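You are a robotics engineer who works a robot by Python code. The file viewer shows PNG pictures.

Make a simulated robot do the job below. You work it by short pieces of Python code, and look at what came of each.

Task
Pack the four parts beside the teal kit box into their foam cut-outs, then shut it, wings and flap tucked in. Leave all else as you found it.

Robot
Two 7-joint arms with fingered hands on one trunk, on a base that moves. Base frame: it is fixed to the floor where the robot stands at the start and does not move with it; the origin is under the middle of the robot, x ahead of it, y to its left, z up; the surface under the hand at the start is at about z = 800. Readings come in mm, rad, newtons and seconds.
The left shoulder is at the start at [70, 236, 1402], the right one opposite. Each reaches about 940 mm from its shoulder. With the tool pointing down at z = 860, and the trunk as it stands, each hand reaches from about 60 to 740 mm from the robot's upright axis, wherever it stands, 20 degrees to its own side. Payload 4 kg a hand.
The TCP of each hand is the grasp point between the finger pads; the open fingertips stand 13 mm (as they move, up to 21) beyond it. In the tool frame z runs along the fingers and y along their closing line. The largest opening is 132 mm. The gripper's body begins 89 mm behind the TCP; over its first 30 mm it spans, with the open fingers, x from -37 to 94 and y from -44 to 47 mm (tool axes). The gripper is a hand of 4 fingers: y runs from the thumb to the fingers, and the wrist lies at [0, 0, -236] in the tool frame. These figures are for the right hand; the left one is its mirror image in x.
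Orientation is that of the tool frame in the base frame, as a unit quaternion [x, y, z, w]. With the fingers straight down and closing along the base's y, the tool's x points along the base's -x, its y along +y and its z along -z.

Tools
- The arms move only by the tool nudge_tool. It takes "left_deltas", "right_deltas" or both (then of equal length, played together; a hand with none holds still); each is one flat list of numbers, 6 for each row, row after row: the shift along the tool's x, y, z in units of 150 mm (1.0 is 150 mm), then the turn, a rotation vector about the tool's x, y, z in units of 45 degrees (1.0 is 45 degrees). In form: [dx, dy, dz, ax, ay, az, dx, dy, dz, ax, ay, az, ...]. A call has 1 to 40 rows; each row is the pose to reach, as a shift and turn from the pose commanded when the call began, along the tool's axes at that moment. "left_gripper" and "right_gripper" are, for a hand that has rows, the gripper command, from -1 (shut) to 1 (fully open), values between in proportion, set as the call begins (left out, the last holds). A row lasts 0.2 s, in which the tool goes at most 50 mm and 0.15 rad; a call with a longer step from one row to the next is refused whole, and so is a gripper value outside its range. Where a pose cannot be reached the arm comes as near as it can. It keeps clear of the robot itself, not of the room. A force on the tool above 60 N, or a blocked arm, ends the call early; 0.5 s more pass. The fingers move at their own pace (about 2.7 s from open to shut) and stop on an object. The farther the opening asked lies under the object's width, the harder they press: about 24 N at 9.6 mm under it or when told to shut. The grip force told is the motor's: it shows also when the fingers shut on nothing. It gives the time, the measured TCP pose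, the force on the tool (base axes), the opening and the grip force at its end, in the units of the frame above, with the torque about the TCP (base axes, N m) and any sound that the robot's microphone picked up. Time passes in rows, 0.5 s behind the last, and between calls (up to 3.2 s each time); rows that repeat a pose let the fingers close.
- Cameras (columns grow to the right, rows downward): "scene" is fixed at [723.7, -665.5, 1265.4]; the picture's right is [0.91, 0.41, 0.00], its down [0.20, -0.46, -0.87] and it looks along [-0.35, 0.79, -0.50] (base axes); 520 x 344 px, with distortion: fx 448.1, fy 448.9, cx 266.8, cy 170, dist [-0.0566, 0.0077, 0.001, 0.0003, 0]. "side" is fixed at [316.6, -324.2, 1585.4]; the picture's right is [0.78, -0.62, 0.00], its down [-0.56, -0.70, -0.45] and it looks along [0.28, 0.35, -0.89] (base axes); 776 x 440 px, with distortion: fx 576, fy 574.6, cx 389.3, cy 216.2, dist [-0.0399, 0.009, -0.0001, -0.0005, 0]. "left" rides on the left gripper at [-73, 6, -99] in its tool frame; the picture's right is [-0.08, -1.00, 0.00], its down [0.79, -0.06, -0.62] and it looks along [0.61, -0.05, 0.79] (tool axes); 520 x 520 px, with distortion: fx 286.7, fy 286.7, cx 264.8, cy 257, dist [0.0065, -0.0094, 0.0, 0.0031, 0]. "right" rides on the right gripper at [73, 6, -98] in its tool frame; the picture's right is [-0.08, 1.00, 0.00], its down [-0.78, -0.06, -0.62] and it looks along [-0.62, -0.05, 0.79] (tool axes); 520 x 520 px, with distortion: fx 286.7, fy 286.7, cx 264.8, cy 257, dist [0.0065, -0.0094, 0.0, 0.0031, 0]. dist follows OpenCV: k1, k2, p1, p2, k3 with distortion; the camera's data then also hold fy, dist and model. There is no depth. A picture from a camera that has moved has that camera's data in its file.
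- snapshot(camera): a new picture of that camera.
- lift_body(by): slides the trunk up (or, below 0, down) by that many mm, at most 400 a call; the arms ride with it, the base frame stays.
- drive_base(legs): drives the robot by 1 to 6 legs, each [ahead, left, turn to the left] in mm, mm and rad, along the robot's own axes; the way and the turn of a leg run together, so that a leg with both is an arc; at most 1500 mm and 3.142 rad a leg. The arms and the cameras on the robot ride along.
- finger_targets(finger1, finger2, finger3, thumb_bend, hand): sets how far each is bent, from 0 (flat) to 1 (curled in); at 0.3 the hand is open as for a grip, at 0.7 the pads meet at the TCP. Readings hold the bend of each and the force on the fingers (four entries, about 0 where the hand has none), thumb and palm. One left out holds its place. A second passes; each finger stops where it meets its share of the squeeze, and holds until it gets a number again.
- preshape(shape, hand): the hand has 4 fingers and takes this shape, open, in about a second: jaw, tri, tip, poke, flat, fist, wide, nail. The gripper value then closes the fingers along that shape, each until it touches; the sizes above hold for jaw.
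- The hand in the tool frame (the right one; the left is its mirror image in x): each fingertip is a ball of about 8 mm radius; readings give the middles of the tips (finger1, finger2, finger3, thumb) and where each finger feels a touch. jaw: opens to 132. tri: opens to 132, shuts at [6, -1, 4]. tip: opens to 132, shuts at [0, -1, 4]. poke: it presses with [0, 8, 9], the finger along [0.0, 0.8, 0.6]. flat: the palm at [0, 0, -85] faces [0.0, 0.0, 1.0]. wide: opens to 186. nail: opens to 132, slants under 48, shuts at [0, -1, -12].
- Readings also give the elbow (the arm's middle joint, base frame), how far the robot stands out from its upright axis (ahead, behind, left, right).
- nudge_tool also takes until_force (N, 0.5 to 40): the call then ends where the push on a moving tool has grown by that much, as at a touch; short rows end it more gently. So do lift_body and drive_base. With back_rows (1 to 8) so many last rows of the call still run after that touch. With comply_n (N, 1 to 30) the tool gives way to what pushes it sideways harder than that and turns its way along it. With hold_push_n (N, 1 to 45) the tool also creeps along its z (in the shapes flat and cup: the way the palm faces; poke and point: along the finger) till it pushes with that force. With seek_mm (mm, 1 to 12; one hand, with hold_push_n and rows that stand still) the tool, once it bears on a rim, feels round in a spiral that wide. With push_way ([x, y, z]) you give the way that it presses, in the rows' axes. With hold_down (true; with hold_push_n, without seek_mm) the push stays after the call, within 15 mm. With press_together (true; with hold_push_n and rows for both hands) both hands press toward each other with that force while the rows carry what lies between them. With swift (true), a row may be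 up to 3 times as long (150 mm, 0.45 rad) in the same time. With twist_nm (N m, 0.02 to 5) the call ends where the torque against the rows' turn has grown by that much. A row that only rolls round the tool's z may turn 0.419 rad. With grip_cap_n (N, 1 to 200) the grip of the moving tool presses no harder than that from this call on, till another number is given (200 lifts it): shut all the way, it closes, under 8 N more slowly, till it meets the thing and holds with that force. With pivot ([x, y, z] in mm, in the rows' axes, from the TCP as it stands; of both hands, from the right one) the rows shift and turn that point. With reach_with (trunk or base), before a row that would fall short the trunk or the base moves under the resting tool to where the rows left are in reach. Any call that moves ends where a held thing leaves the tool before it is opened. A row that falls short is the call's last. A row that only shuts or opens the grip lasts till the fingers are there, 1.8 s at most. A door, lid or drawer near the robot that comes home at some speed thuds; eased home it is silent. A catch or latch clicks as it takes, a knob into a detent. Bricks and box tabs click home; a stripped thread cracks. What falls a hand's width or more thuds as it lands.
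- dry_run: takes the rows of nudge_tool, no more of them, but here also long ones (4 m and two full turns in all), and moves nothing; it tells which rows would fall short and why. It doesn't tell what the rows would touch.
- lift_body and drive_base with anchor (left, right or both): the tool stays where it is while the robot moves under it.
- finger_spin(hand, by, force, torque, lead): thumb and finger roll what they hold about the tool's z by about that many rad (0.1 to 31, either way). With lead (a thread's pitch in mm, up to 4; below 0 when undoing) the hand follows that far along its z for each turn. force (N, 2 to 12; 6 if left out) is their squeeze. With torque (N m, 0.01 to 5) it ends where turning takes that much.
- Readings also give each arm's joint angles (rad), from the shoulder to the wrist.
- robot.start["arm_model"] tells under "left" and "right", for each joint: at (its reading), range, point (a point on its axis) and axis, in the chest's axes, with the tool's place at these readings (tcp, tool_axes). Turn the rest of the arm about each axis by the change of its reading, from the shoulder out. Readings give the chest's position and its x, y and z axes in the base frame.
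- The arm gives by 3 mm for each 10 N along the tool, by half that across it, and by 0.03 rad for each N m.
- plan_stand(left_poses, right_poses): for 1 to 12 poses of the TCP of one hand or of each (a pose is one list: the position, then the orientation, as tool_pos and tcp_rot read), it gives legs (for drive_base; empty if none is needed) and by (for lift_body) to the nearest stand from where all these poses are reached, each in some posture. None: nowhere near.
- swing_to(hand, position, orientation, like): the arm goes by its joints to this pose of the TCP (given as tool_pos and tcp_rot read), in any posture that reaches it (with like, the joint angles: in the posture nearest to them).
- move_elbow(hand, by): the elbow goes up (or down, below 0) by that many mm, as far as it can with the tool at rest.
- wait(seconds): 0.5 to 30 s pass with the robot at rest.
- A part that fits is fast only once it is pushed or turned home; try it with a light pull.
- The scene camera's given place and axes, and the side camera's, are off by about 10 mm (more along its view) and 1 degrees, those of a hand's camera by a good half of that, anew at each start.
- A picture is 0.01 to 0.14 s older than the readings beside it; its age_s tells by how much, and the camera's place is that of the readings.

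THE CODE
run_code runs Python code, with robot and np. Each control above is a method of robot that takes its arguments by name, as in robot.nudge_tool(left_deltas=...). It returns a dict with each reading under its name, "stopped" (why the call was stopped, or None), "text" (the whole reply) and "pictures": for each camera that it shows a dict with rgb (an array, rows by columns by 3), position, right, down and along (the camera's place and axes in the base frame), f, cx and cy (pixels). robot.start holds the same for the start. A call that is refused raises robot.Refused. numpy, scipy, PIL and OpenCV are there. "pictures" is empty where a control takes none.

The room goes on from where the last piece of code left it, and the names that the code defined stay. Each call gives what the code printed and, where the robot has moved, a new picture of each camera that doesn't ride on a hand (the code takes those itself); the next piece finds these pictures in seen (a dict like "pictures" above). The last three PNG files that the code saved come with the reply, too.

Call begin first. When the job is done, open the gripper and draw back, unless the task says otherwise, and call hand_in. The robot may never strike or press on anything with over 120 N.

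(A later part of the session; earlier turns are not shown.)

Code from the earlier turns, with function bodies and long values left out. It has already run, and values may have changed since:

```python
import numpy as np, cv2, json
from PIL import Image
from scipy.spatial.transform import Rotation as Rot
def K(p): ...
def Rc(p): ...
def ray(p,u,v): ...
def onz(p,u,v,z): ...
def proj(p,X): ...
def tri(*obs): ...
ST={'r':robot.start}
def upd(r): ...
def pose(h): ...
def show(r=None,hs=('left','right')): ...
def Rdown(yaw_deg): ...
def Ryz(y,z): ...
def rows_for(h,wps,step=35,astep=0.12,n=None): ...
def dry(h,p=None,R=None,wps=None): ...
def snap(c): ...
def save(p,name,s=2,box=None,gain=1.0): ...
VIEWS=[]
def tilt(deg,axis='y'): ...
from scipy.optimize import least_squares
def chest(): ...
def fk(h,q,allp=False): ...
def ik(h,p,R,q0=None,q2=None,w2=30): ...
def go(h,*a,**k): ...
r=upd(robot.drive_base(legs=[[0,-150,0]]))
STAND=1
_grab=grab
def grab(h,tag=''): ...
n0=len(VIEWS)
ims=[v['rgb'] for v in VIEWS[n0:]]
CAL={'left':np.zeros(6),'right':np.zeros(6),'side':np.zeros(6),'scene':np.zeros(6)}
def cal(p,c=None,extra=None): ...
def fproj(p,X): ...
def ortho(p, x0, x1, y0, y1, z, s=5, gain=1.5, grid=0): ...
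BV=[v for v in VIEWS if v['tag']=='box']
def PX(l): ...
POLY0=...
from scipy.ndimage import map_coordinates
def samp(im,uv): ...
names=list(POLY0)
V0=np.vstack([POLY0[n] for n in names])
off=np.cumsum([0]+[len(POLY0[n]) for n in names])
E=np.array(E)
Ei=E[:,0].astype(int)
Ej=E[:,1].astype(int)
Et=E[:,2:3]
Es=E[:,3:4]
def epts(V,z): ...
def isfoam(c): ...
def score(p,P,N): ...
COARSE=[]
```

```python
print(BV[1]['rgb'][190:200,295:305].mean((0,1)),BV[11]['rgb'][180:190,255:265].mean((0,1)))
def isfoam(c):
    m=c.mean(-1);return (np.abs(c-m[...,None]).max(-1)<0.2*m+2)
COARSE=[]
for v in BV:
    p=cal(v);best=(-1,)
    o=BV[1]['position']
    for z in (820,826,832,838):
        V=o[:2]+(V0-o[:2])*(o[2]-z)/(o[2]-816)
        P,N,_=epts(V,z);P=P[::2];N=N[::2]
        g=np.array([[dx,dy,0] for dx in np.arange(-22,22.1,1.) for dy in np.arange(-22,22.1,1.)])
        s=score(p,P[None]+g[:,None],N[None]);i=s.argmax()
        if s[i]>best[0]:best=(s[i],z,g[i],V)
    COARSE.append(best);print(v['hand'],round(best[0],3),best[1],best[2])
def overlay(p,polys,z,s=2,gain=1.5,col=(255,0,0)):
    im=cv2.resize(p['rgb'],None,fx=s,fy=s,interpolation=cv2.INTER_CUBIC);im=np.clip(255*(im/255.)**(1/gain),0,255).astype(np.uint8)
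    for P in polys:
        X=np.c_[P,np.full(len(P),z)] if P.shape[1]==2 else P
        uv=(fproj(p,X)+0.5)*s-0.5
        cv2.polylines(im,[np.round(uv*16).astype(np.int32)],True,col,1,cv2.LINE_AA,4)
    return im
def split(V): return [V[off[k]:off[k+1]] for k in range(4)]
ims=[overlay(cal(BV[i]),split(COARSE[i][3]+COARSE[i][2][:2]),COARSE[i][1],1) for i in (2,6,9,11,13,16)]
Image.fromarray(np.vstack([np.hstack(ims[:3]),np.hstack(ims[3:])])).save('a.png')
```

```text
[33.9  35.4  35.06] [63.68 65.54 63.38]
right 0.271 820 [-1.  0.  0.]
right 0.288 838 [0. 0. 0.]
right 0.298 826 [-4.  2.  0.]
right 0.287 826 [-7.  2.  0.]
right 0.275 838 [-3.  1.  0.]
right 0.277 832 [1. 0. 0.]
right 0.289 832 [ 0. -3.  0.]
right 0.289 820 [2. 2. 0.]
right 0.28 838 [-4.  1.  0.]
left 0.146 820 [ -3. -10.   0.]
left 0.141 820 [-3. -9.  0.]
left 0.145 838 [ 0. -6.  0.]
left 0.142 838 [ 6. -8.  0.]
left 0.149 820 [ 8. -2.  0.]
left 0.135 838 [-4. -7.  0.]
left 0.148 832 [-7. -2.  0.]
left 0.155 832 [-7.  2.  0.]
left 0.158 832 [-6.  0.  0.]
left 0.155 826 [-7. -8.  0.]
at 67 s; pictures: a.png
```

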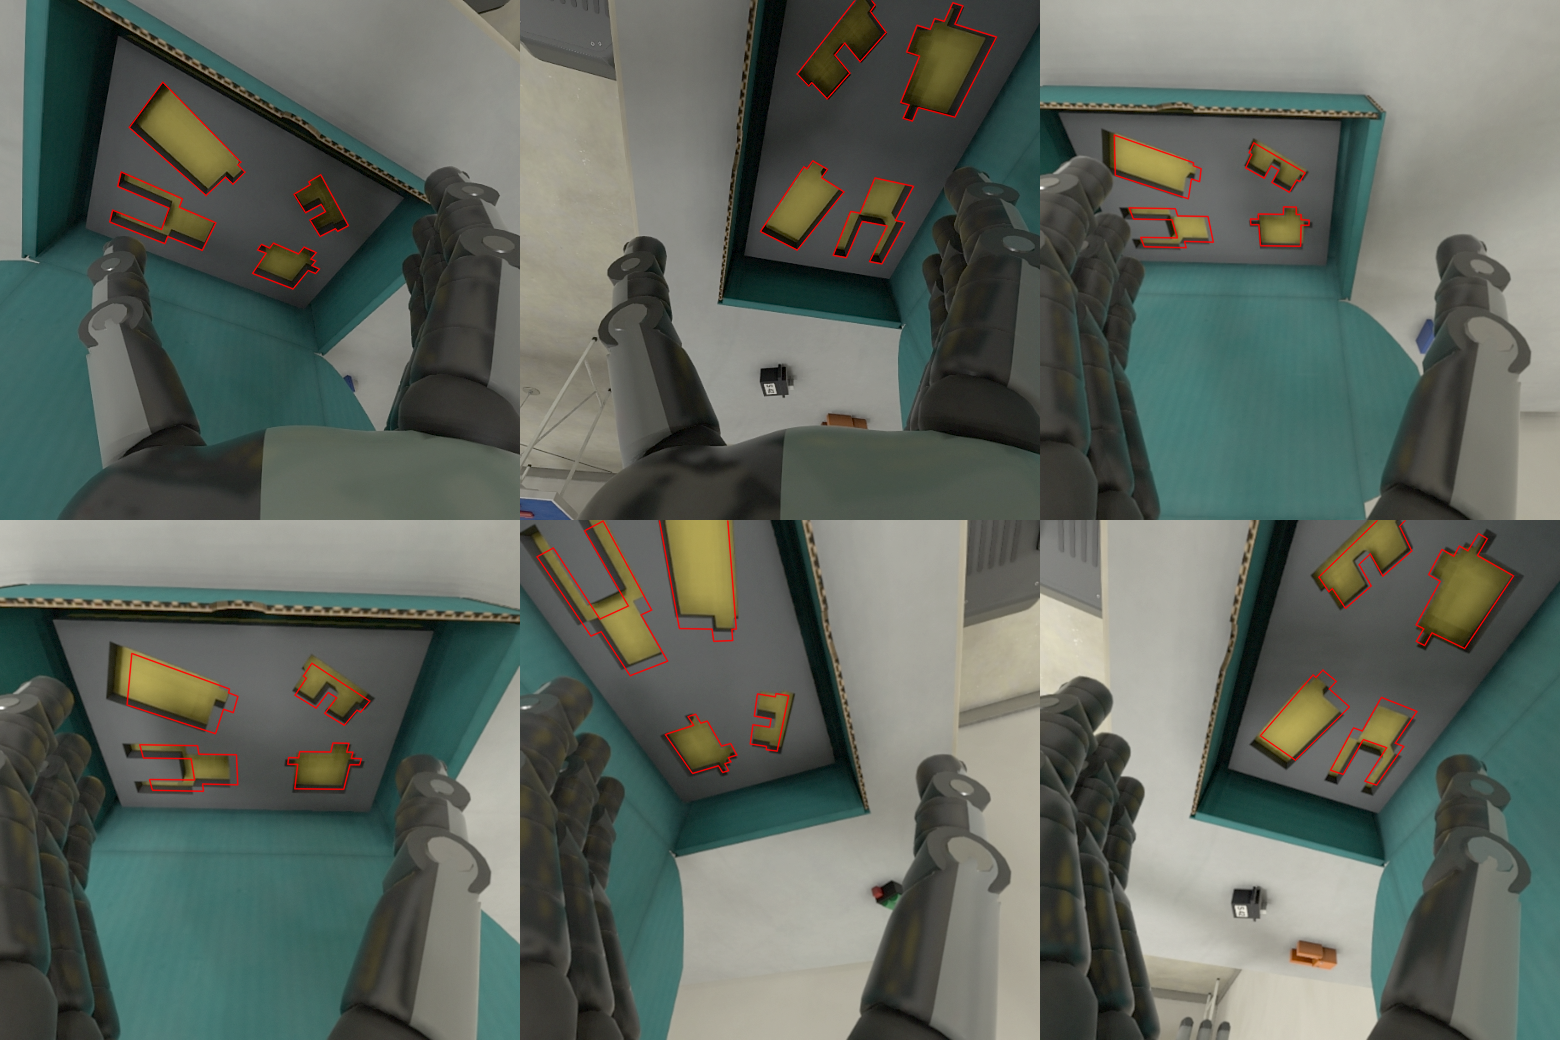

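```python
o=BV[1]['position'];Vs=o[:2]+(V0-o[:2])*(o[2]-822)/(o[2]-816)
COARSE=[]
for v in BV:
    p=cal(v);best=(-1,)
    for z in range(808,856,3):
        P,N,_=epts(Vs,z);P=P[::3];N=N[::3]
        g=np.array([[dx,dy,0] for dx in np.arange(-20,14.1,1.2) for dy in np.arange(-20,14.1,1.2)])
        s=score(p,P[None]+g[:,None],N[None]);i=s.argmax()
        if s[i]>best[0]:best=(s[i],z,g[i])
    COARSE.append(best);print(v['hand'],round(best[0],3),best[1],best[2])
def measure(p,P,N,T,rng=3.0):
    im=p['fl'];u=fproj(p,P);ut=fproj(p,P+T)-u;n=np.c_[ut[:,1],-ut[:,0]];n/=np.linalg.norm(n,axis=1,keepdims=True)
    n*=np.sign(((fproj(p,P+N)-u)*n).sum(1))[:,None]
    ts=np.arange(rng+1,-rng-1.01,-0.25);pr=samp(im,u[:,None]+ts[None,:,None]*n[:,None])
    out=[]
    for i in range(len(P)):
        if not(4<u[i,0]<im.shape[1]-5 and 4<u[i,1]<im.shape[0]-5):continue
        c=pr[i];ref=c[:3].mean(0)
        if not isfoam(ref):continue
        d=np.linalg.norm(c-ref,axis=1);g=np.convolve(d,[1,1,0,-1,-1],'same');g[:3]=0;g[-3:]=0
        if g.max()<6:continue
        cand=[j for j in range(3,len(g)-3) if g[j]>=g[j-1] and g[j]>=g[j+1] and g[j]>max(6,0.4*g.max())]
        if not cand: continue
        j=cand[0];den=g[j-1]-2*g[j]+g[j+1];dj=0.5*(g[j-1]-g[j+1])/den if den<0 else 0
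        out.append((i,*(u[i]+(ts[j]-0.25*dj)*n[i]),*n[i]))
    return np.array(out)
OBS=[]
for v,(s,z,g) in zip(BV,COARSE):
    P,N,T=epts(Vs+g[:2],z);OBS.append(measure(cal(v),P,N,T,4))
print([len(x) for x in OBS],len(E))
nV=len(Vs)
def unpack(x):
    return x[:2*nV].reshape(-1,2),x[2*nV],{'right':x[2*nV+1:2*nV+7],'left':x[2*nV+7:2*nV+13]},x[2*nV+13:].reshape(-1,6)
def vcam(v,c,e):
    # e: error of the pose reading (shift, turn about camera)
    return cal(v,c[v['hand']]*np.r_[1,1,1,.01,.01,.01],e*np.r_[1,1,1,.01,.01,.01])
def res(x):
    V,z,c,ex=unpack(x);P,N,T=epts(V,z);r=[]
    for v,ob,e in zip(BV,OBS,ex):
        u=fproj(vcam(v,c,e),P[ob[:,0].astype(int)]);d=((u-ob[:,1:3])*ob[:,3:5]).sum(1)
        r.append(np.sign(d)*np.sqrt(2*0.25*(np.sqrt(1+d*d/0.25)-1))/0.5)
    r.append((ex/np.r_[.5,.5,.5,.2,.2,.2]).ravel());r.append(c['left']/np.r_[6,6,9,.8,.8,.8]);r.append(c['right']/np.r_[6,6,9,.8,.8,.8])
    r.append((V-V.mean(0)-Vs+Vs.mean(0)).ravel()/10)
    return np.concatenate(r)
x=np.r_[Vs.ravel(),822,np.zeros(12+6*len(BV))]
import time;t0=time.time()
for it in range(3):
    s=least_squares(res,x,max_nfev=12);x=s.x;V,z,c,ex=unpack(x)
    print(it,s.cost,z,c,time.time()-t0)
    P,N,T=epts(V,z);OBS=[measure(vcam(v,c,e),P,N,T,2) for v,e in zip(BV,ex)]
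print(ex)
```

```text
right 0.272 826 [-3.2  0.4  0. ]
right 0.283 823 [-0.8 -0.8  0. ]
right 0.297 820 [-3.2  2.8  0. ]
right 0.287 823 [-8.   1.6  0. ]
right 0.269 826 [-2.   0.4  0. ]
right 0.272 820 [ 1.6 -2.   0. ]
right 0.285 820 [-2.  -6.8  0. ]
right 0.29 823 [1.6 1.6 0. ]
right 0.279 820 [-4.4 -0.8  0. ]
left 0.265 838 [-11.6  -6.8   0. ]
left 0.269 838 [-10.4  -6.8   0. ]
left 0.286 835 [ -8.  -10.4   0. ]
left 0.287 838 [ -3.2 -14.    0. ]
left 0.26 838 [ 1.6 -9.2  0. ]
left 0.28 835 [-11.6 -11.6   0. ]
left 0.285 838 [-14.   -6.8   0. ]
left 0.276 838 [-15.2  -0.8   0. ]
left 0.286 838 [-14.   -3.2   0. ]
left 0.262 835 [-11.6 -11.6   0. ]
[280, 280, 280, 265, 275, 271, 276, 280, 276, 279, 279, 280, 280, 239, 280, 279, 268, 280, 265] 280
0 1466.405950845219 824.0138094435719 {'right': array([ -5.388,   2.184, -14.017,   0.079,   0.326,   0.936]), 'left': array([ 8.034, -1.39 ,  4.668, -0.388,  0.117,  0.121])} 28.125722408294678
1 923.3461301673998 823.9270950454797 {'right': array([ -5.317,   2.12 , -14.04 ,   0.054,   0.272,   1.003]), 'left': array([ 8.078, -1.073,  4.615, -0.262,  0.079,  0.181])} 43.70407009124756
2 867.3734481218569 824.0832293213604 {'right': array([ -5.326,   2.174, -14.065,   0.047,   0.277,   0.995]), 'left': array([ 8.062, -0.97 ,  4.639, -0.24 ,  0.082,  0.146])} 58.79828214645386
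[[ 0.065  0.176  0.13   0.065 -0.032 -0.016]
 [-0.41   0.653 -0.541  0.173  0.225 -0.101]
 [-0.153  0.048  0.27  -0.027 -0.106  0.012]
 [ 1.168  0.519 -0.432  0.141 -0.078  0.179]
 [ 0.364 -0.201 -0.565 -0.134  0.011  0.081]
 [-0.413 -0.119  0.454  0.014  0.088  0.053]
 [ 0.859  0.714  0.932 -0.061 -0.236 -0.002]
 [-0.422 -0.054 -0.443 -0.041  0.279  0.033]
 [ 0.41  -0.073  0.35   0.017 -0.229 -0.154]
 [ 0.383 -0.184  0.879 -0.095 -0.229 -0.034]
 [ 0.407 -0.815  0.132 -0.078 -0.095 -0.022]
 [ 0.011 -0.327 -0.131 -0.023  0.147  0.055]
 [-1.349  1.077 -0.408 -0.067  0.141 -0.002]
 [-0.509 -0.08  -0.282 -0.123  0.133  0.339]
 [-0.363 -0.383 -0.652  0.103  0.082  0.062]
 [-0.015  0.033 -0.069  0.05   0.027 -0.113]
 [ 0.125 -0.174  0.261 -0.144 -0.03   0.1  ]
 [-0.021 -0.667 -0.478 -0.041 -0.07  -0.428]
 [-0.136 -0.14   0.594 -0.057 -0.119  0.055]]
at 67 s; pictures: none, as the robot has not moved
```

```python
XBA=x.copy();ZF=z;VP=V.copy();POCK=dict(zip(names,split(VP)))
for h in c: CAL[h]=c[h]*np.r_[1,1,1,.01,.01,.01]
for n in names:
    P=POCK[n];d=np.roll(P,-1,0)-P
    print(n);print(np.c_[P,np.linalg.norm(d,axis=1),np.degrees(np.arctan2(d[:,1],d[:,0]))].round(1))
def tips_im(v,s=2):
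    p=cal(v);im=overlay(p,split(VP),ZF,s)
    T=np.array(robot.start[v['hand']+'_fingertips']);X=v['tR'].apply(T)+v['tp']
    uv=fproj(p,X)
    for u,xx in zip(uv,X):
        cv2.circle(im,(int((u[0]+.5)*s),int((u[1]+.5)*s)),int(8*s*p['f']/np.dot(xx-p['position'],p['along'])),(0,255,0),1,cv2.LINE_AA)
    return im
Image.fromarray(np.hstack([tips_im(BV[1],1.5),tips_im(BV[11],1.5)])).save('a.png')
```

```text
batt
[[ 473.6 -204.    65.7   72.6]
 [ 493.2 -141.3    6.3   39.1]
 [ 498.1 -137.3    1.    -6.4]
 [ 499.1 -137.5   10.9  -18.4]
 [ 509.5 -140.9    6.8 -105.1]
 [ 507.7 -147.5   20.6  -17.7]
 [ 527.3 -153.8   63.9 -107.4]
 [ 508.3 -214.8   36.2  162.8]]
sens
[[ 471.9  -90.6   50.4   62.6]
 [ 495.1  -45.8    9.5  -27.5]
 [ 503.5  -50.2    3.  -111.7]
 [ 502.4  -53.    13.7  -27.5]
 [ 514.5  -59.3   18.4 -117.1]
 [ 506.1  -75.7   14.1  152.8]
 [ 493.6  -69.2    7.4 -114.4]
 [ 490.5  -76.    13.7  -27.4]
 [ 502.7  -82.3   18.4 -117.3]
 [ 494.2  -98.6    9.5  153.1]
 [ 485.8  -94.3    2.7 -119.5]
 [ 484.4  -96.6   13.9  154.3]]
fork
[[ 540.6 -212.    44.3   92.7]
 [ 538.5 -167.8    7.9    1.8]
 [ 546.4 -167.5   29.8   92.6]
 [ 545.1 -137.8   30.3    2.7]
 [ 575.3 -136.4   29.8  -87.3]
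 [ 576.7 -166.2    7.9    3.1]
 [ 584.6 -165.8   44.2  -87.4]
 [ 586.6 -209.9   12.2 -177.3]
 [ 574.3 -210.5   37.5   93. ]
 [ 572.4 -173.1   21.2 -178. ]
 [ 551.2 -173.8   37.8  -87.4]
 [ 552.9 -211.5   12.4 -177.8]]
servo
[[ 538.8  -89.    24.6   92.6]
 [ 537.7  -64.4    8.  -179.8]
 [ 529.7  -64.4   12.3   92. ]
 [ 529.2  -52.1    7.6    3.6]
 [ 536.9  -51.6    5.    88.9]
 [ 537.   -46.6    6.3   -0.3]
 [ 543.3  -46.6    8.    97.9]
 [ 542.2  -38.7    6.5    4.5]
 [ 548.6  -38.2    8.   -82.7]
 [ 549.7  -46.2   25.4    2.8]
 [ 575.   -45.    42.3  -87.4]
 [ 577.   -87.2   26.1 -177. ]
 [ 550.9  -88.5    7.9  -81.1]
 [ 552.2  -96.3    6.9 -178.6]
 [ 545.3  -96.5    7.7   92.9]
 [ 544.9  -88.8    6.  -178. ]]
at 67 s; pictures: a.png
```

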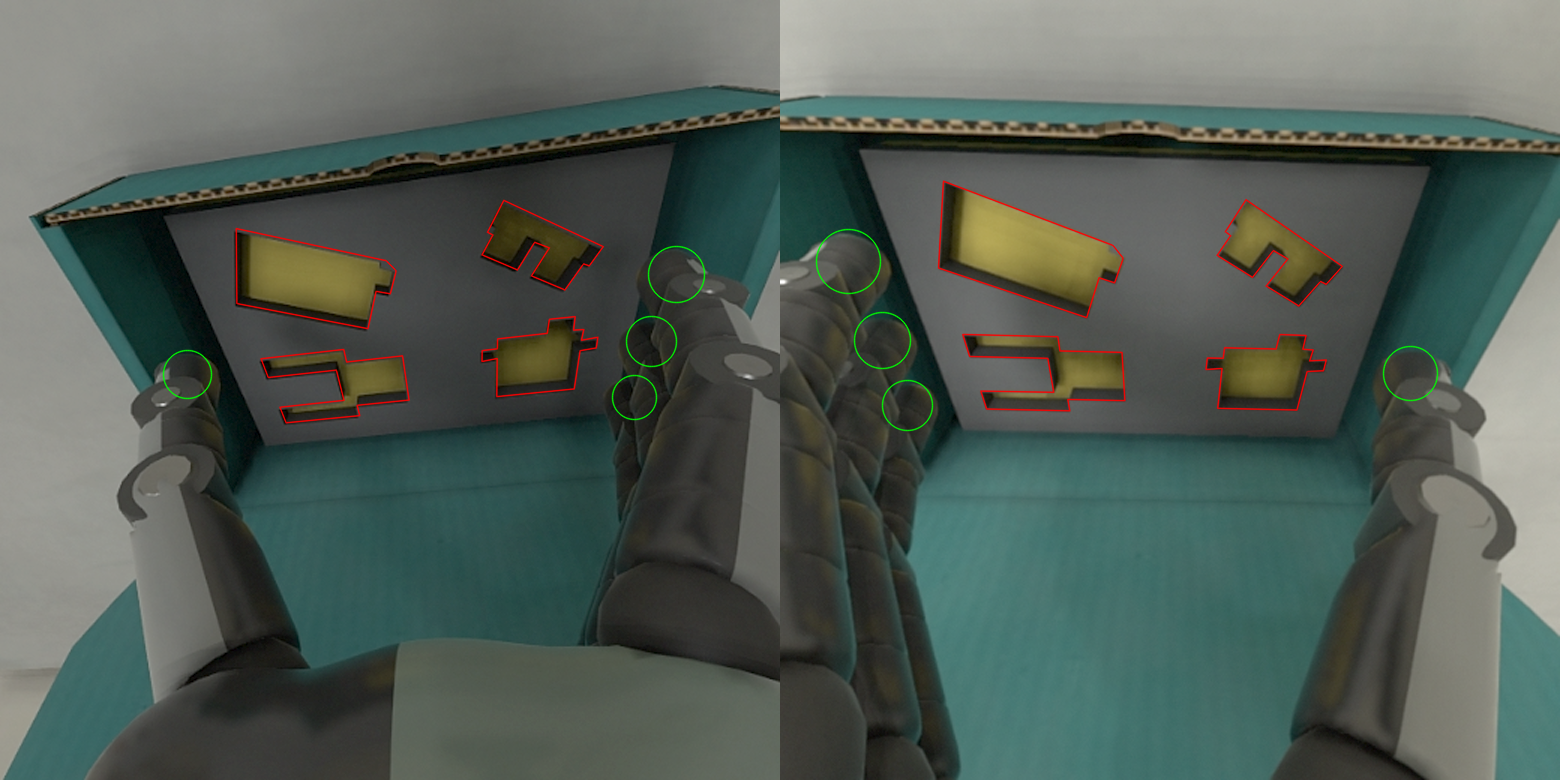

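```python
def still(h,n=1,**kw):
    a={h+'_deltas':[0.]*6*n}
    if 'grip' in kw: a[h+'_gripper']=float(kw.pop('grip'))
    return upd(robot.nudge_tool(**a,**kw))
def fing(h):
    r=ST['r'];print(h,r[h+'_shape'],'w',r[h+'_width'],'bend',r[h+'_bend'],'tips',r[h+'_fingertips'],'ff',r[h+'_finger forces'],'g',r[h+'_grip_force'])
def W(mm): return mm/66-1
go('left',[470,-20,930],Rdown(180))
ims=[]
for sh in('tip','tri','jaw'):
    upd(robot.preshape(shape=sh,hand='left'));fing('left')
    still('left',3,grip=W(50));fing('left')
    ims.append(snap('scene')['rgb'][0:230,170:400])
    ims.append(cv2.resize(snap('left')['rgb'],(230,230),interpolation=cv2.INTER_AREA))
save(np.vstack([np.hstack(ims[0::2]),np.hstack(ims[1::2])]),'a.png',2.2,gain=1.5)
```

```text
t 68.0 stopped None
  left [470.7, -22.0, 930.5] y [ 0.004 -1.    -0.002] z [-0.002  0.002 -1.   ] F [-0.8, 0.5, 0.5] w 131.9 g 0.0 q [0.236, 0.178, -0.67, 1.676, 1.007, -1.906, -1.913]
left tip w 131.9 bend [0.01, 0.3, 0.01, 0.25] tips [[-23.6, 102.5, -10.9], [0.4, 73.6, 4.9], [22.9, 102.1, -10.7], [0.3, -75.9, 3.1]] ff [0.0, 0.0, 0.0, 0.0, 0.0, 0.1] g 0.1
left tip w 51.0 bend [0.07, 0.55, 0.07, 0.54] tips [[-22.6, 95.3, -5.6], [0.2, 32.8, 5.2], [23.3, 95.2, -5.9], [-0.5, -34.4, 3.5]] ff [0.0, 0.0, 0.1, 0.1, 0.0, 0.0] g 0.1
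left tri w 131.6 bend [0.29, 0.31, 0.04, 0.32] tips [[-22.8, 75.5, 4.9], [0.0, 73.1, 5.1], [22.7, 98.5, -8.9], [0.4, -71.7, 4.7]] ff [0.0, 0.0, 0.1, 0.0, 0.0, 0.0] g 0.0
left tri w 50.5 bend [0.55, 0.55, 0.01, 0.54] tips [[-22.7, 32.3, 5.4], [0.0, 33.7, 5.3], [22.9, 101.7, -11.8], [-0.6, -35.2, 3.5]] ff [0.0, 0.0, 0.0, 0.0, 0.0, 0.0] g 0.1
left jaw w 130.8 bend [0.32, 0.31, 0.29, 0.33] tips [[-23.3, 70.9, 5.8], [-0.1, 73.3, 4.9], [22.7, 75.8, 5.7], [-0.3, -71.4, 4.8]] ff [0.0, 0.0, 0.0, 0.1, 0.0, 0.0] g 0.1
left jaw w 49.9 bend [0.55, 0.55, 0.55, 0.55] tips [[-22.6, 32.4, 6.2], [-0.2, 32.9, 4.6], [22.5, 33.0, 5.3], [0.4, -34.9, 3.8]] ff [0.0, 0.1, 0.0, 0.1, 0.0, 0.0] g 0.1
at 79 s; pictures: scene, side, a.png
```

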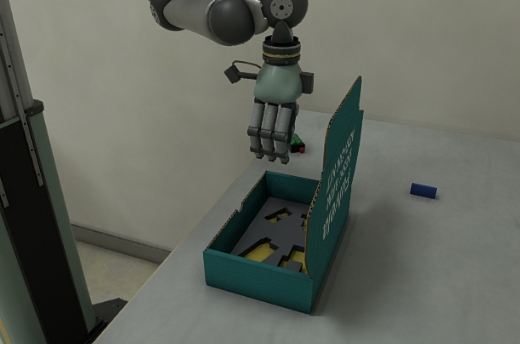

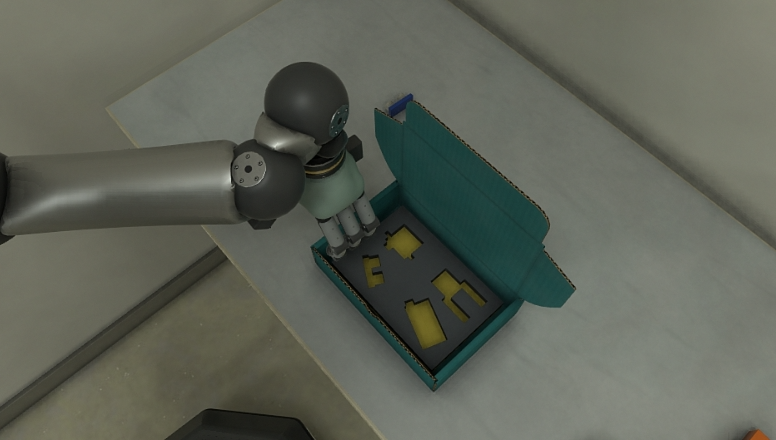

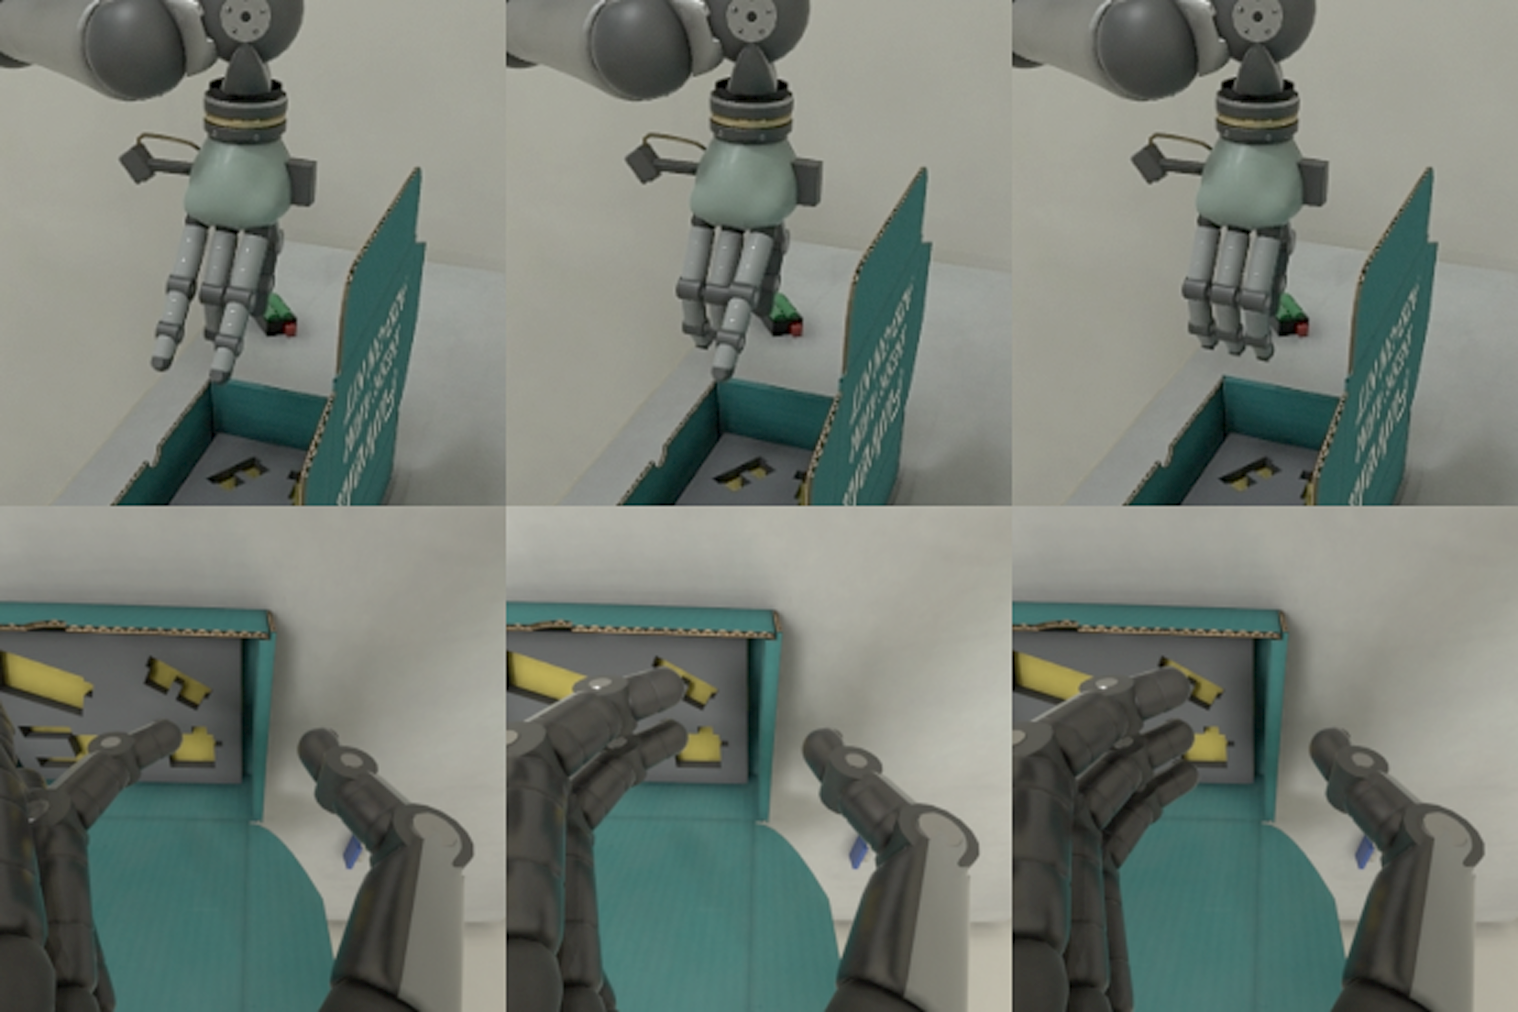

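```python
def toolortho(v,xp,s=5,y0=-120,y1=120,z0=-100,z1=30):
    p=cal(v);ys=y0+np.arange(int((y1-y0)*s))/s;zs=z0+np.arange(int((z1-z0)*s))/s
    T=np.stack(np.broadcast_arrays(float(xp),ys[None,:],zs[:,None]),-1)
    X=T@v['tR'].as_matrix().T+v['tp'];uv=fproj(p,X).astype(np.float32)
    im=cv2.remap(v['rgb'],uv[...,0],uv[...,1],cv2.INTER_CUBIC);im=np.clip(255*(im/255.)**(1/1.6),0,255).astype(np.uint8)
    for y in range(y0,y1,20): cv2.line(im,((y-y0)*s,0),((y-y0)*s,im.shape[0]),(255,0,0),1);cv2.putText(im,str(y),((y-y0)*s+2,12),0,.4,(255,0,0))
    for z in range(z0,z1,20): cv2.line(im,(0,(z-z0)*s),(im.shape[1],(z-z0)*s),(255,0,0),1);cv2.putText(im,str(z),(2,(z-z0)*s-2),0,.4,(255,0,0))
    return im
go('left',[470,100,930],Rdown(180),quiet=True)
upd(robot.preshape(shape='tip',hand='left'));still('left',1,grip=W(36));fing('left')
v=grab('left','fing')
Image.fromarray(toolortho(v,0)).save('a.png')
save(cal(BV[0]),'b.png',3,(40,50,500,480),gain=1.5)
save(cal(BV[10]),'c.png',3,(0,50,460,480),gain=1.5)
```

```text
left tip w 36.1 bend [0.01, 0.6, 0.02, 0.59] tips [[-23.0, 100.7, -11.4], [0.1, 24.9, 4.7], [22.8, 100.8, -10.8], [0.0, -27.9, 4.1]] ff [0.0, 0.0, 0.0, 0.1, 0.0, 0.1] g 0.0
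at 84 s; pictures: scene, side, a.png, b.png, c.png
```

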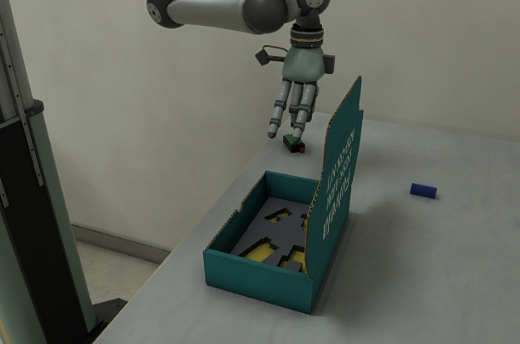

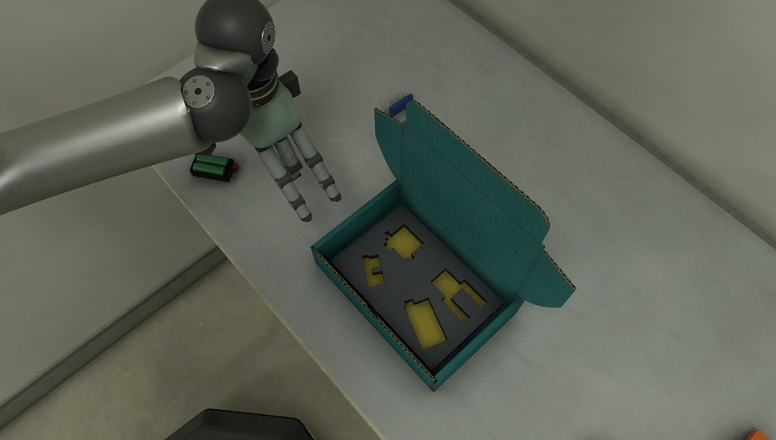

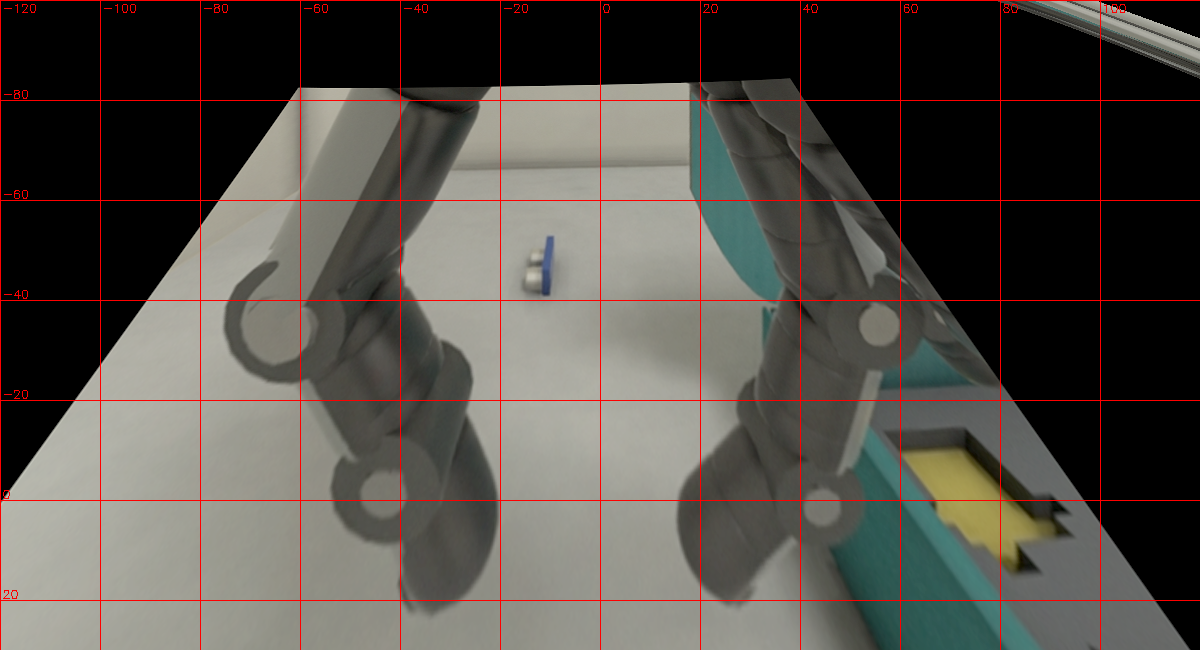

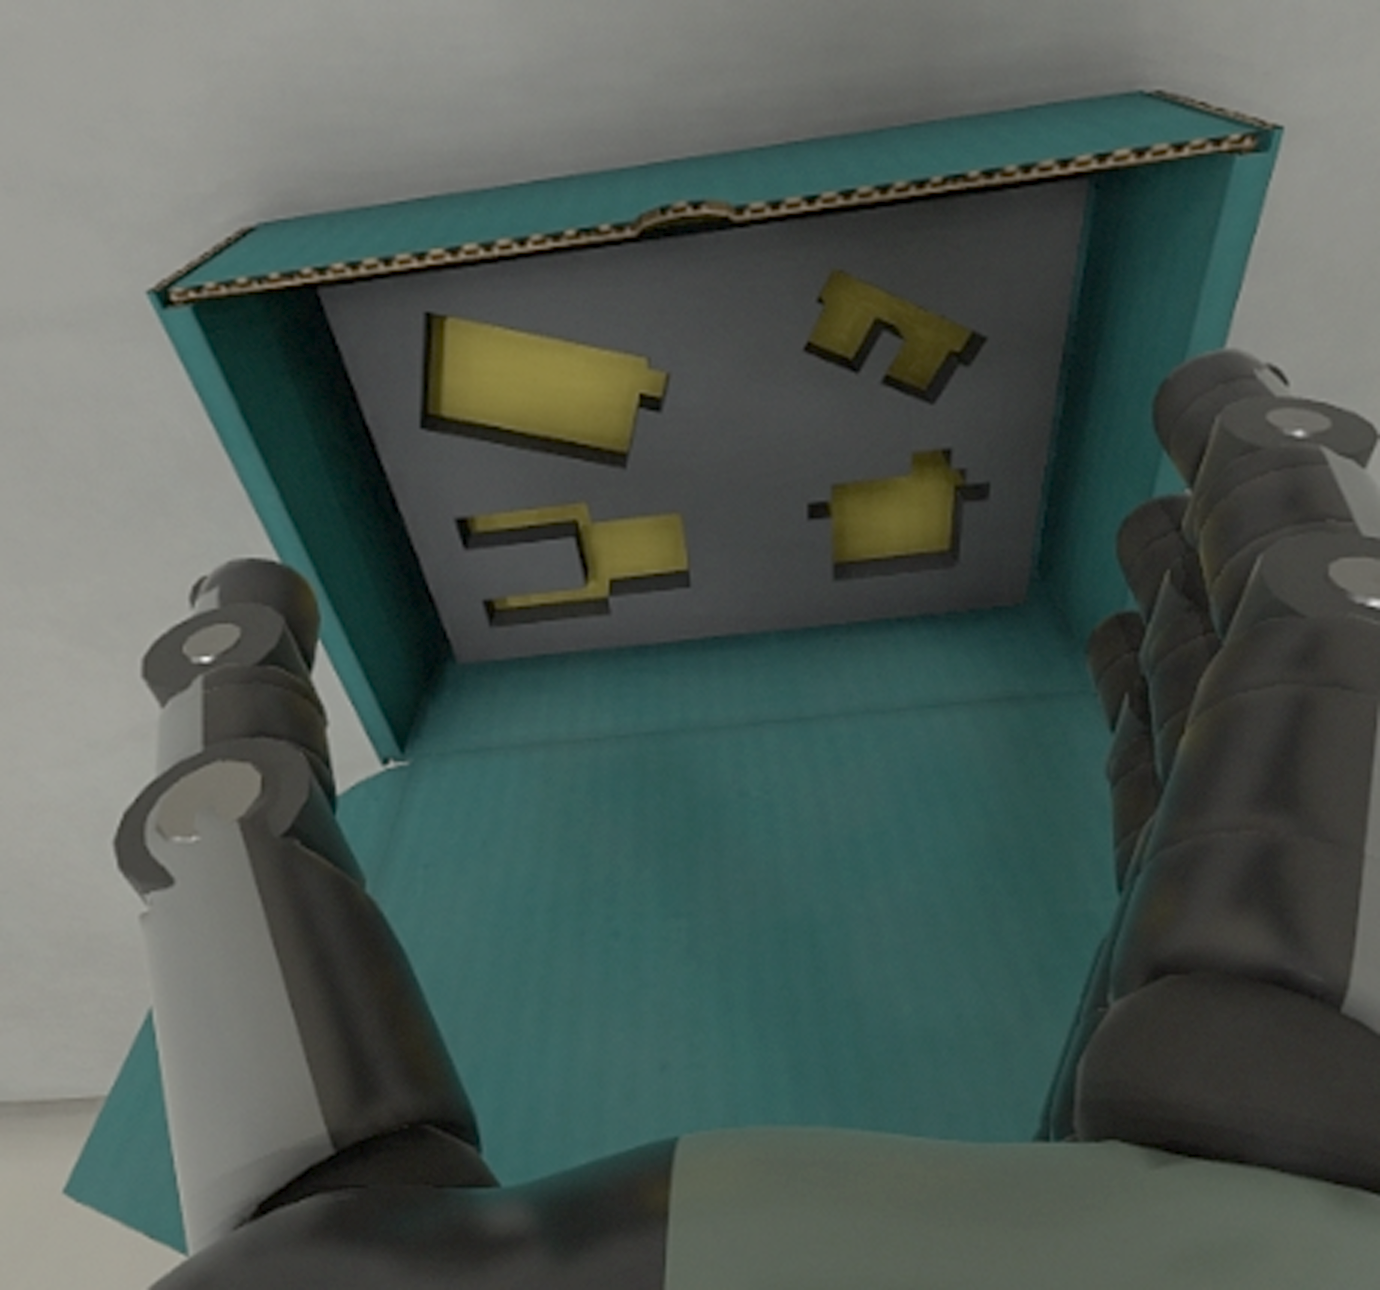

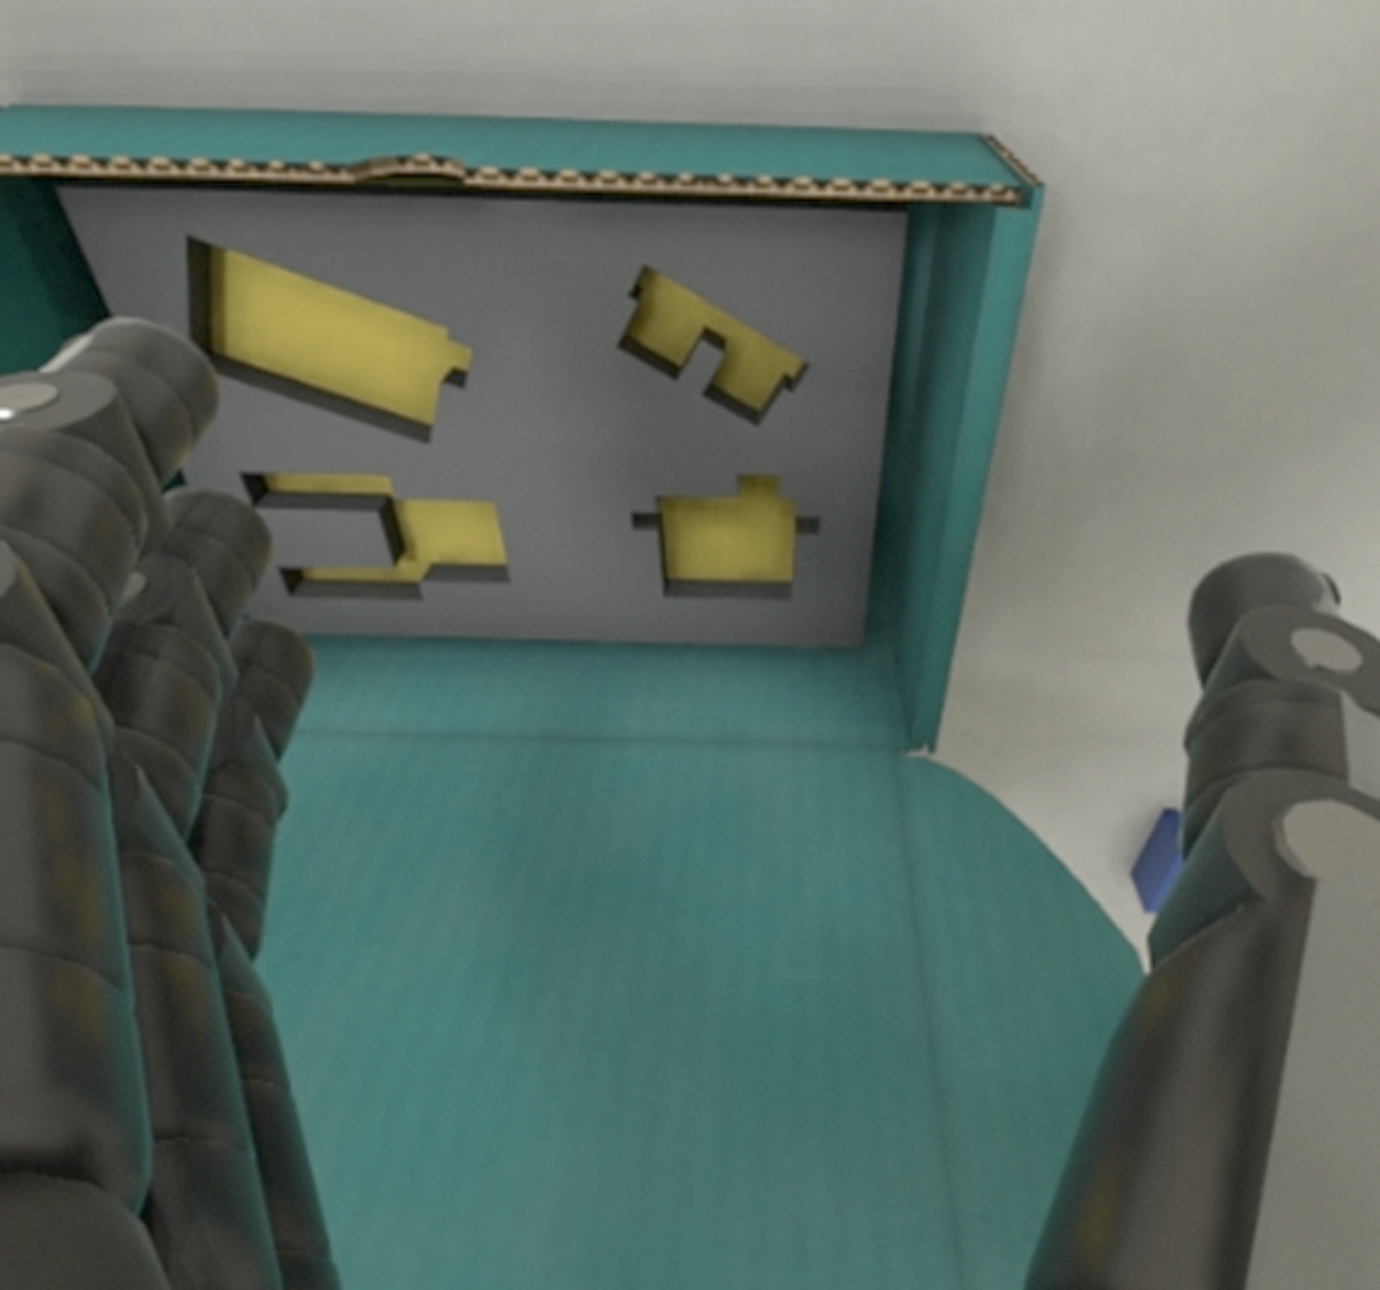

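```python
_,_,cc,EX=unpack(XBA)
BC=[vcam(v,cc,e) for v,e in zip(BV,EX)]
def cp(p,u,v,box,s): return (p,(u+.5)/s-.5+box[0],(v+.5)/s-.5+box[1])
A=lambda u,v:cp(BC[0],u,v,(40,50),3);B=lambda u,v:cp(BC[10],u,v,(0,50),3)
print('FL top',tri(A(1283,127),B(1044,186)))
print('FL bot',tri(A(1143,90),B(988,135)))
print('foam BL',tri(A(1027,603),B(863,647)))
print('notch',tri(A(640,228),B(355,170)),tri(A(735,213),B(465,174)))
print('BR top',tri(A(383,762),(BC[2],23,257),(BC[6],902-520,327)))
print('FR top',tri(A(147,292),(BC[6],718-520,302)))
print('BL top',tri(B(936,750),(BC[13],675-520,857-520),(BC[2],323,352)))
upd(robot.preshape(shape='jaw',hand='left'));still('left',1,grip=W(10));still('left',2);fing('left')
go('left',[470,100,830],Rdown(180))
r=go('left',[470,100,800],step=2,until_force=2.5);fing('left');print(r['text'].split('\n')[-8:])
zt=r['left_tool_pos'][2]
go('left',[470,100,900],Rdown(180))
```

```text
FL top (array([439.6,  -5.6, 865.1]), [0.0, 0.0])
FL bot (array([441.3,  -4.2, 796.3]), [0.1, 0.1])
foam BL (array([592. , -19.2, 825.6]), [0.0, 0.0])
notch (array([ 446.9, -139.4,  866. ]), [0.3, 0.3]) (array([ 446.2, -118.6,  864.7]), [0.2, 0.2])
BR top (array([ 612.8, -246.7,  863.1]), [0.9, 0.6, 0.3])
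FR top (array([ 451.4, -254.9,  862.5]), [0.3, 0.3])
BL top (array([600.3,   2.6, 863.5]), [0.2, 1.2, 1.4])
left jaw w 9.9 bend [0.67, 0.67, 0.67, 0.67] tips [[-22.6, 13.1, 4.5], [0.2, 13.5, 5.1], [23.2, 13.4, 4.6], [0.7, -14.8, 3.8]] ff [0.1, 0.0, 0.0, 0.0, 0.1, 0.0] g 0.0
t 89.5 stopped None
  left [468.8, 101.7, 830.4] y [-0.006 -1.    -0.002] z [ 0.     0.002 -1.   ] F [0.0, 0.2, -0.7] w 9.8 g 0.2 q [0.094, -0.04, -0.065, 1.449, 0.874, -1.525, -2.382]
t 92.0 stopped stopped in row 10 (left hand): the force on the tool changed by as much as was asked; the commanded pose now lies on the row's line, as far along as the tool got
  left [469.7, 100.1, 814.3] y [-0.006 -1.    -0.004] z [ 0.002  0.004 -1.   ] F [0.1, -0.2, -0.2] w 9.8 g 0.1 q [0.105, -0.091, -0.012, 1.395, 0.883, -1.454, -2.435]
  !! stopped in row 10 (left hand): the force on the tool changed by as much as was asked; the commanded pose now lies on the row's line, as far along as the tool got
left jaw w 9.8 bend [0.67, 0.67, 0.67, 0.67] tips [[-22.6, 13.1, 4.5], [0.2, 13.5, 5.1], [23.2, 13.4, 4.6], [-0.4, -14.5, 3.7]] ff [0.1, 0.1, 0.1, 0.0, 0.0, 0.1] g 0.1
['right_elbow: [215.3, -463.5, 1144.2]', "left joints allow a turn about the tool's z of: [3.491, -0.524]", 'trunk travel left (down, up): [-932.0, 8.0]', 'robot x, y, heading: [-0.8, -153.6, 0.001]', 'stands out: [593.0, 288.0, 312.0, 557.0]', 'chest position: [5.1, -153.0, 1453.2]', 'chest axes: [[1.0, 0.0002, -0.003], [-0.0002, 1.0, 0.0007], [0.003, -0.0007, 1.0]]', "stopped in row 10 (left hand): the force on the tool changed by as much as was asked; the commanded pose now lies on the row's line, as far along as the tool got"]
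t 93.1 stopped None
  left [469.8, 101.0, 901.3] y [-0.006 -1.     0.006] z [-0.    -0.006 -1.   ] F [-0.1, -0.7, 0.6] w 9.8 g 0.0 q [0.108, 0.166, -0.291, 1.648, 0.984, -1.803, -2.271]
at 93 s; pictures: scene, side
```

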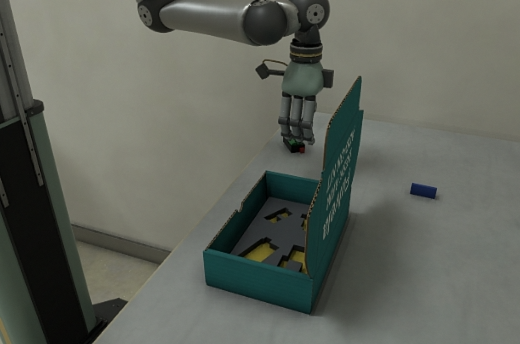

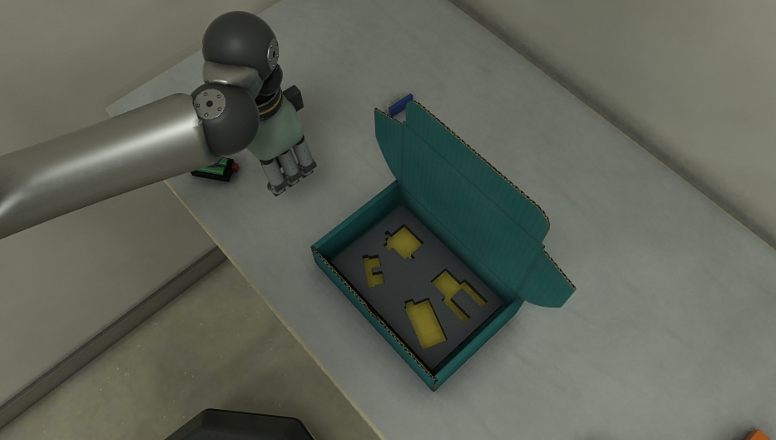

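```python
go('left',[470,100,822],Rdown(180),quiet=True)
r=go('left',[470,100,806],step=1,until_force=5);fing('left');still('left',3);show(hs=('left',))
go('left',wps=[([470,100,900],Rdown(180)),([515,-112,900],None),([515,-112,850],None)])
r=go('left',[515,-112,828],Rdown(180),step=1,until_force=4);fing('left');still('left',3);show(hs=('left',))
v=grab('left','touch')
go('left',[500,-112,910],Rdown(180))
Image.fromarray(overlay(cal(v),split(VP),ZF)).save('a.png')
```

```text
t 96.8 stopped stopped in row 10 (left hand): the force on the tool changed by as much as was asked; the commanded pose now lies on the row's line, as far along as the tool got
  left [470.6, 99.9, 813.9] y [ 0.004 -1.     0.   ] z [ 0.  0. -1.] F [-0.1, 0.2, 0.2] w 11.1 g 0.0 q [0.112, -0.093, -0.007, 1.388, 0.892, -1.454, -2.438]
  !! stopped in row 10 (left hand): the force on the tool changed by as much as was asked; the commanded pose now lies on the row's line, as far along as the tool got
left jaw w 11.1 bend [0.67, 0.67, 0.67, 0.66] tips [[-22.6, 13.1, 4.5], [0.2, 13.5, 5.1], [23.2, 13.4, 4.6], [-0.4, -15.0, 2.9]] ff [0.0, 0.0, 0.0, 0.0, 0.1, 0.0] g 0.0
t 97.7 stopped None
  left [470.2, 99.7, 813.8] y [ 0.004 -1.     0.   ] z [ 0.  0. -1.] F [0.8, -0.2, 1.7] w 11.0 g 0.1 q [0.112, -0.094, -0.007, 1.388, 0.892, -1.452, -2.438]
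t 101.6 stopped None
  left [514.7, -111.9, 850.4] y [ 0.006 -1.     0.   ] z [ 0.  0. -1.] F [-0.6, -0.6, 0.2] w 9.9 g 0.1 q [0.253, -0.12, -0.419, 1.271, 0.143, -1.546, -1.274]
t 105.3 stopped stopped in row 16 (left hand): the force on the tool changed by as much as was asked; the commanded pose now lies on the row's line, as far along as the tool got
  left [515.3, -111.8, 838.0] y [ 0.006 -1.    -0.002] z [-0.     0.002 -1.   ] F [0.3, 0.1, -0.1] w 10.0 g 0.0 q [0.26, -0.126, -0.412, 1.223, 0.136, -1.508, -1.272]
  !! stopped in row 16 (left hand): the force on the tool changed by as much as was asked; the commanded pose now lies on the row's line, as far along as the tool got
left jaw w 10.0 bend [0.67, 0.67, 0.67, 0.67] tips [[-22.6, 13.1, 4.5], [0.2, 13.5, 5.1], [23.2, 13.4, 4.6], [-0.3, -14.7, 4.2]] ff [0.1, 0.0, 0.1, 0.1, 0.2, 0.0] g 0.0
t 105.9 stopped None
  left [515.0, -112.1, 837.9] y [-0.006 -1.    -0.002] z [ 0.     0.002 -1.   ] F [0.8, 0.6, 2.6] w 10.3 g 0.0 q [0.262, -0.124, -0.415, 1.222, 0.131, -1.508, -1.274]
t 107.1 stopped None
  left [501.9, -114.5, 909.2] y [ 0.004 -1.    -0.002] z [-0.     0.002 -1.   ] F [0.1, 0.3, -0.9] w 9.4 g 0.1 q [0.222, -0.084, -0.463, 1.494, 0.14, -1.728, -1.237]
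at 107 s; pictures: scene, side, a.png
```

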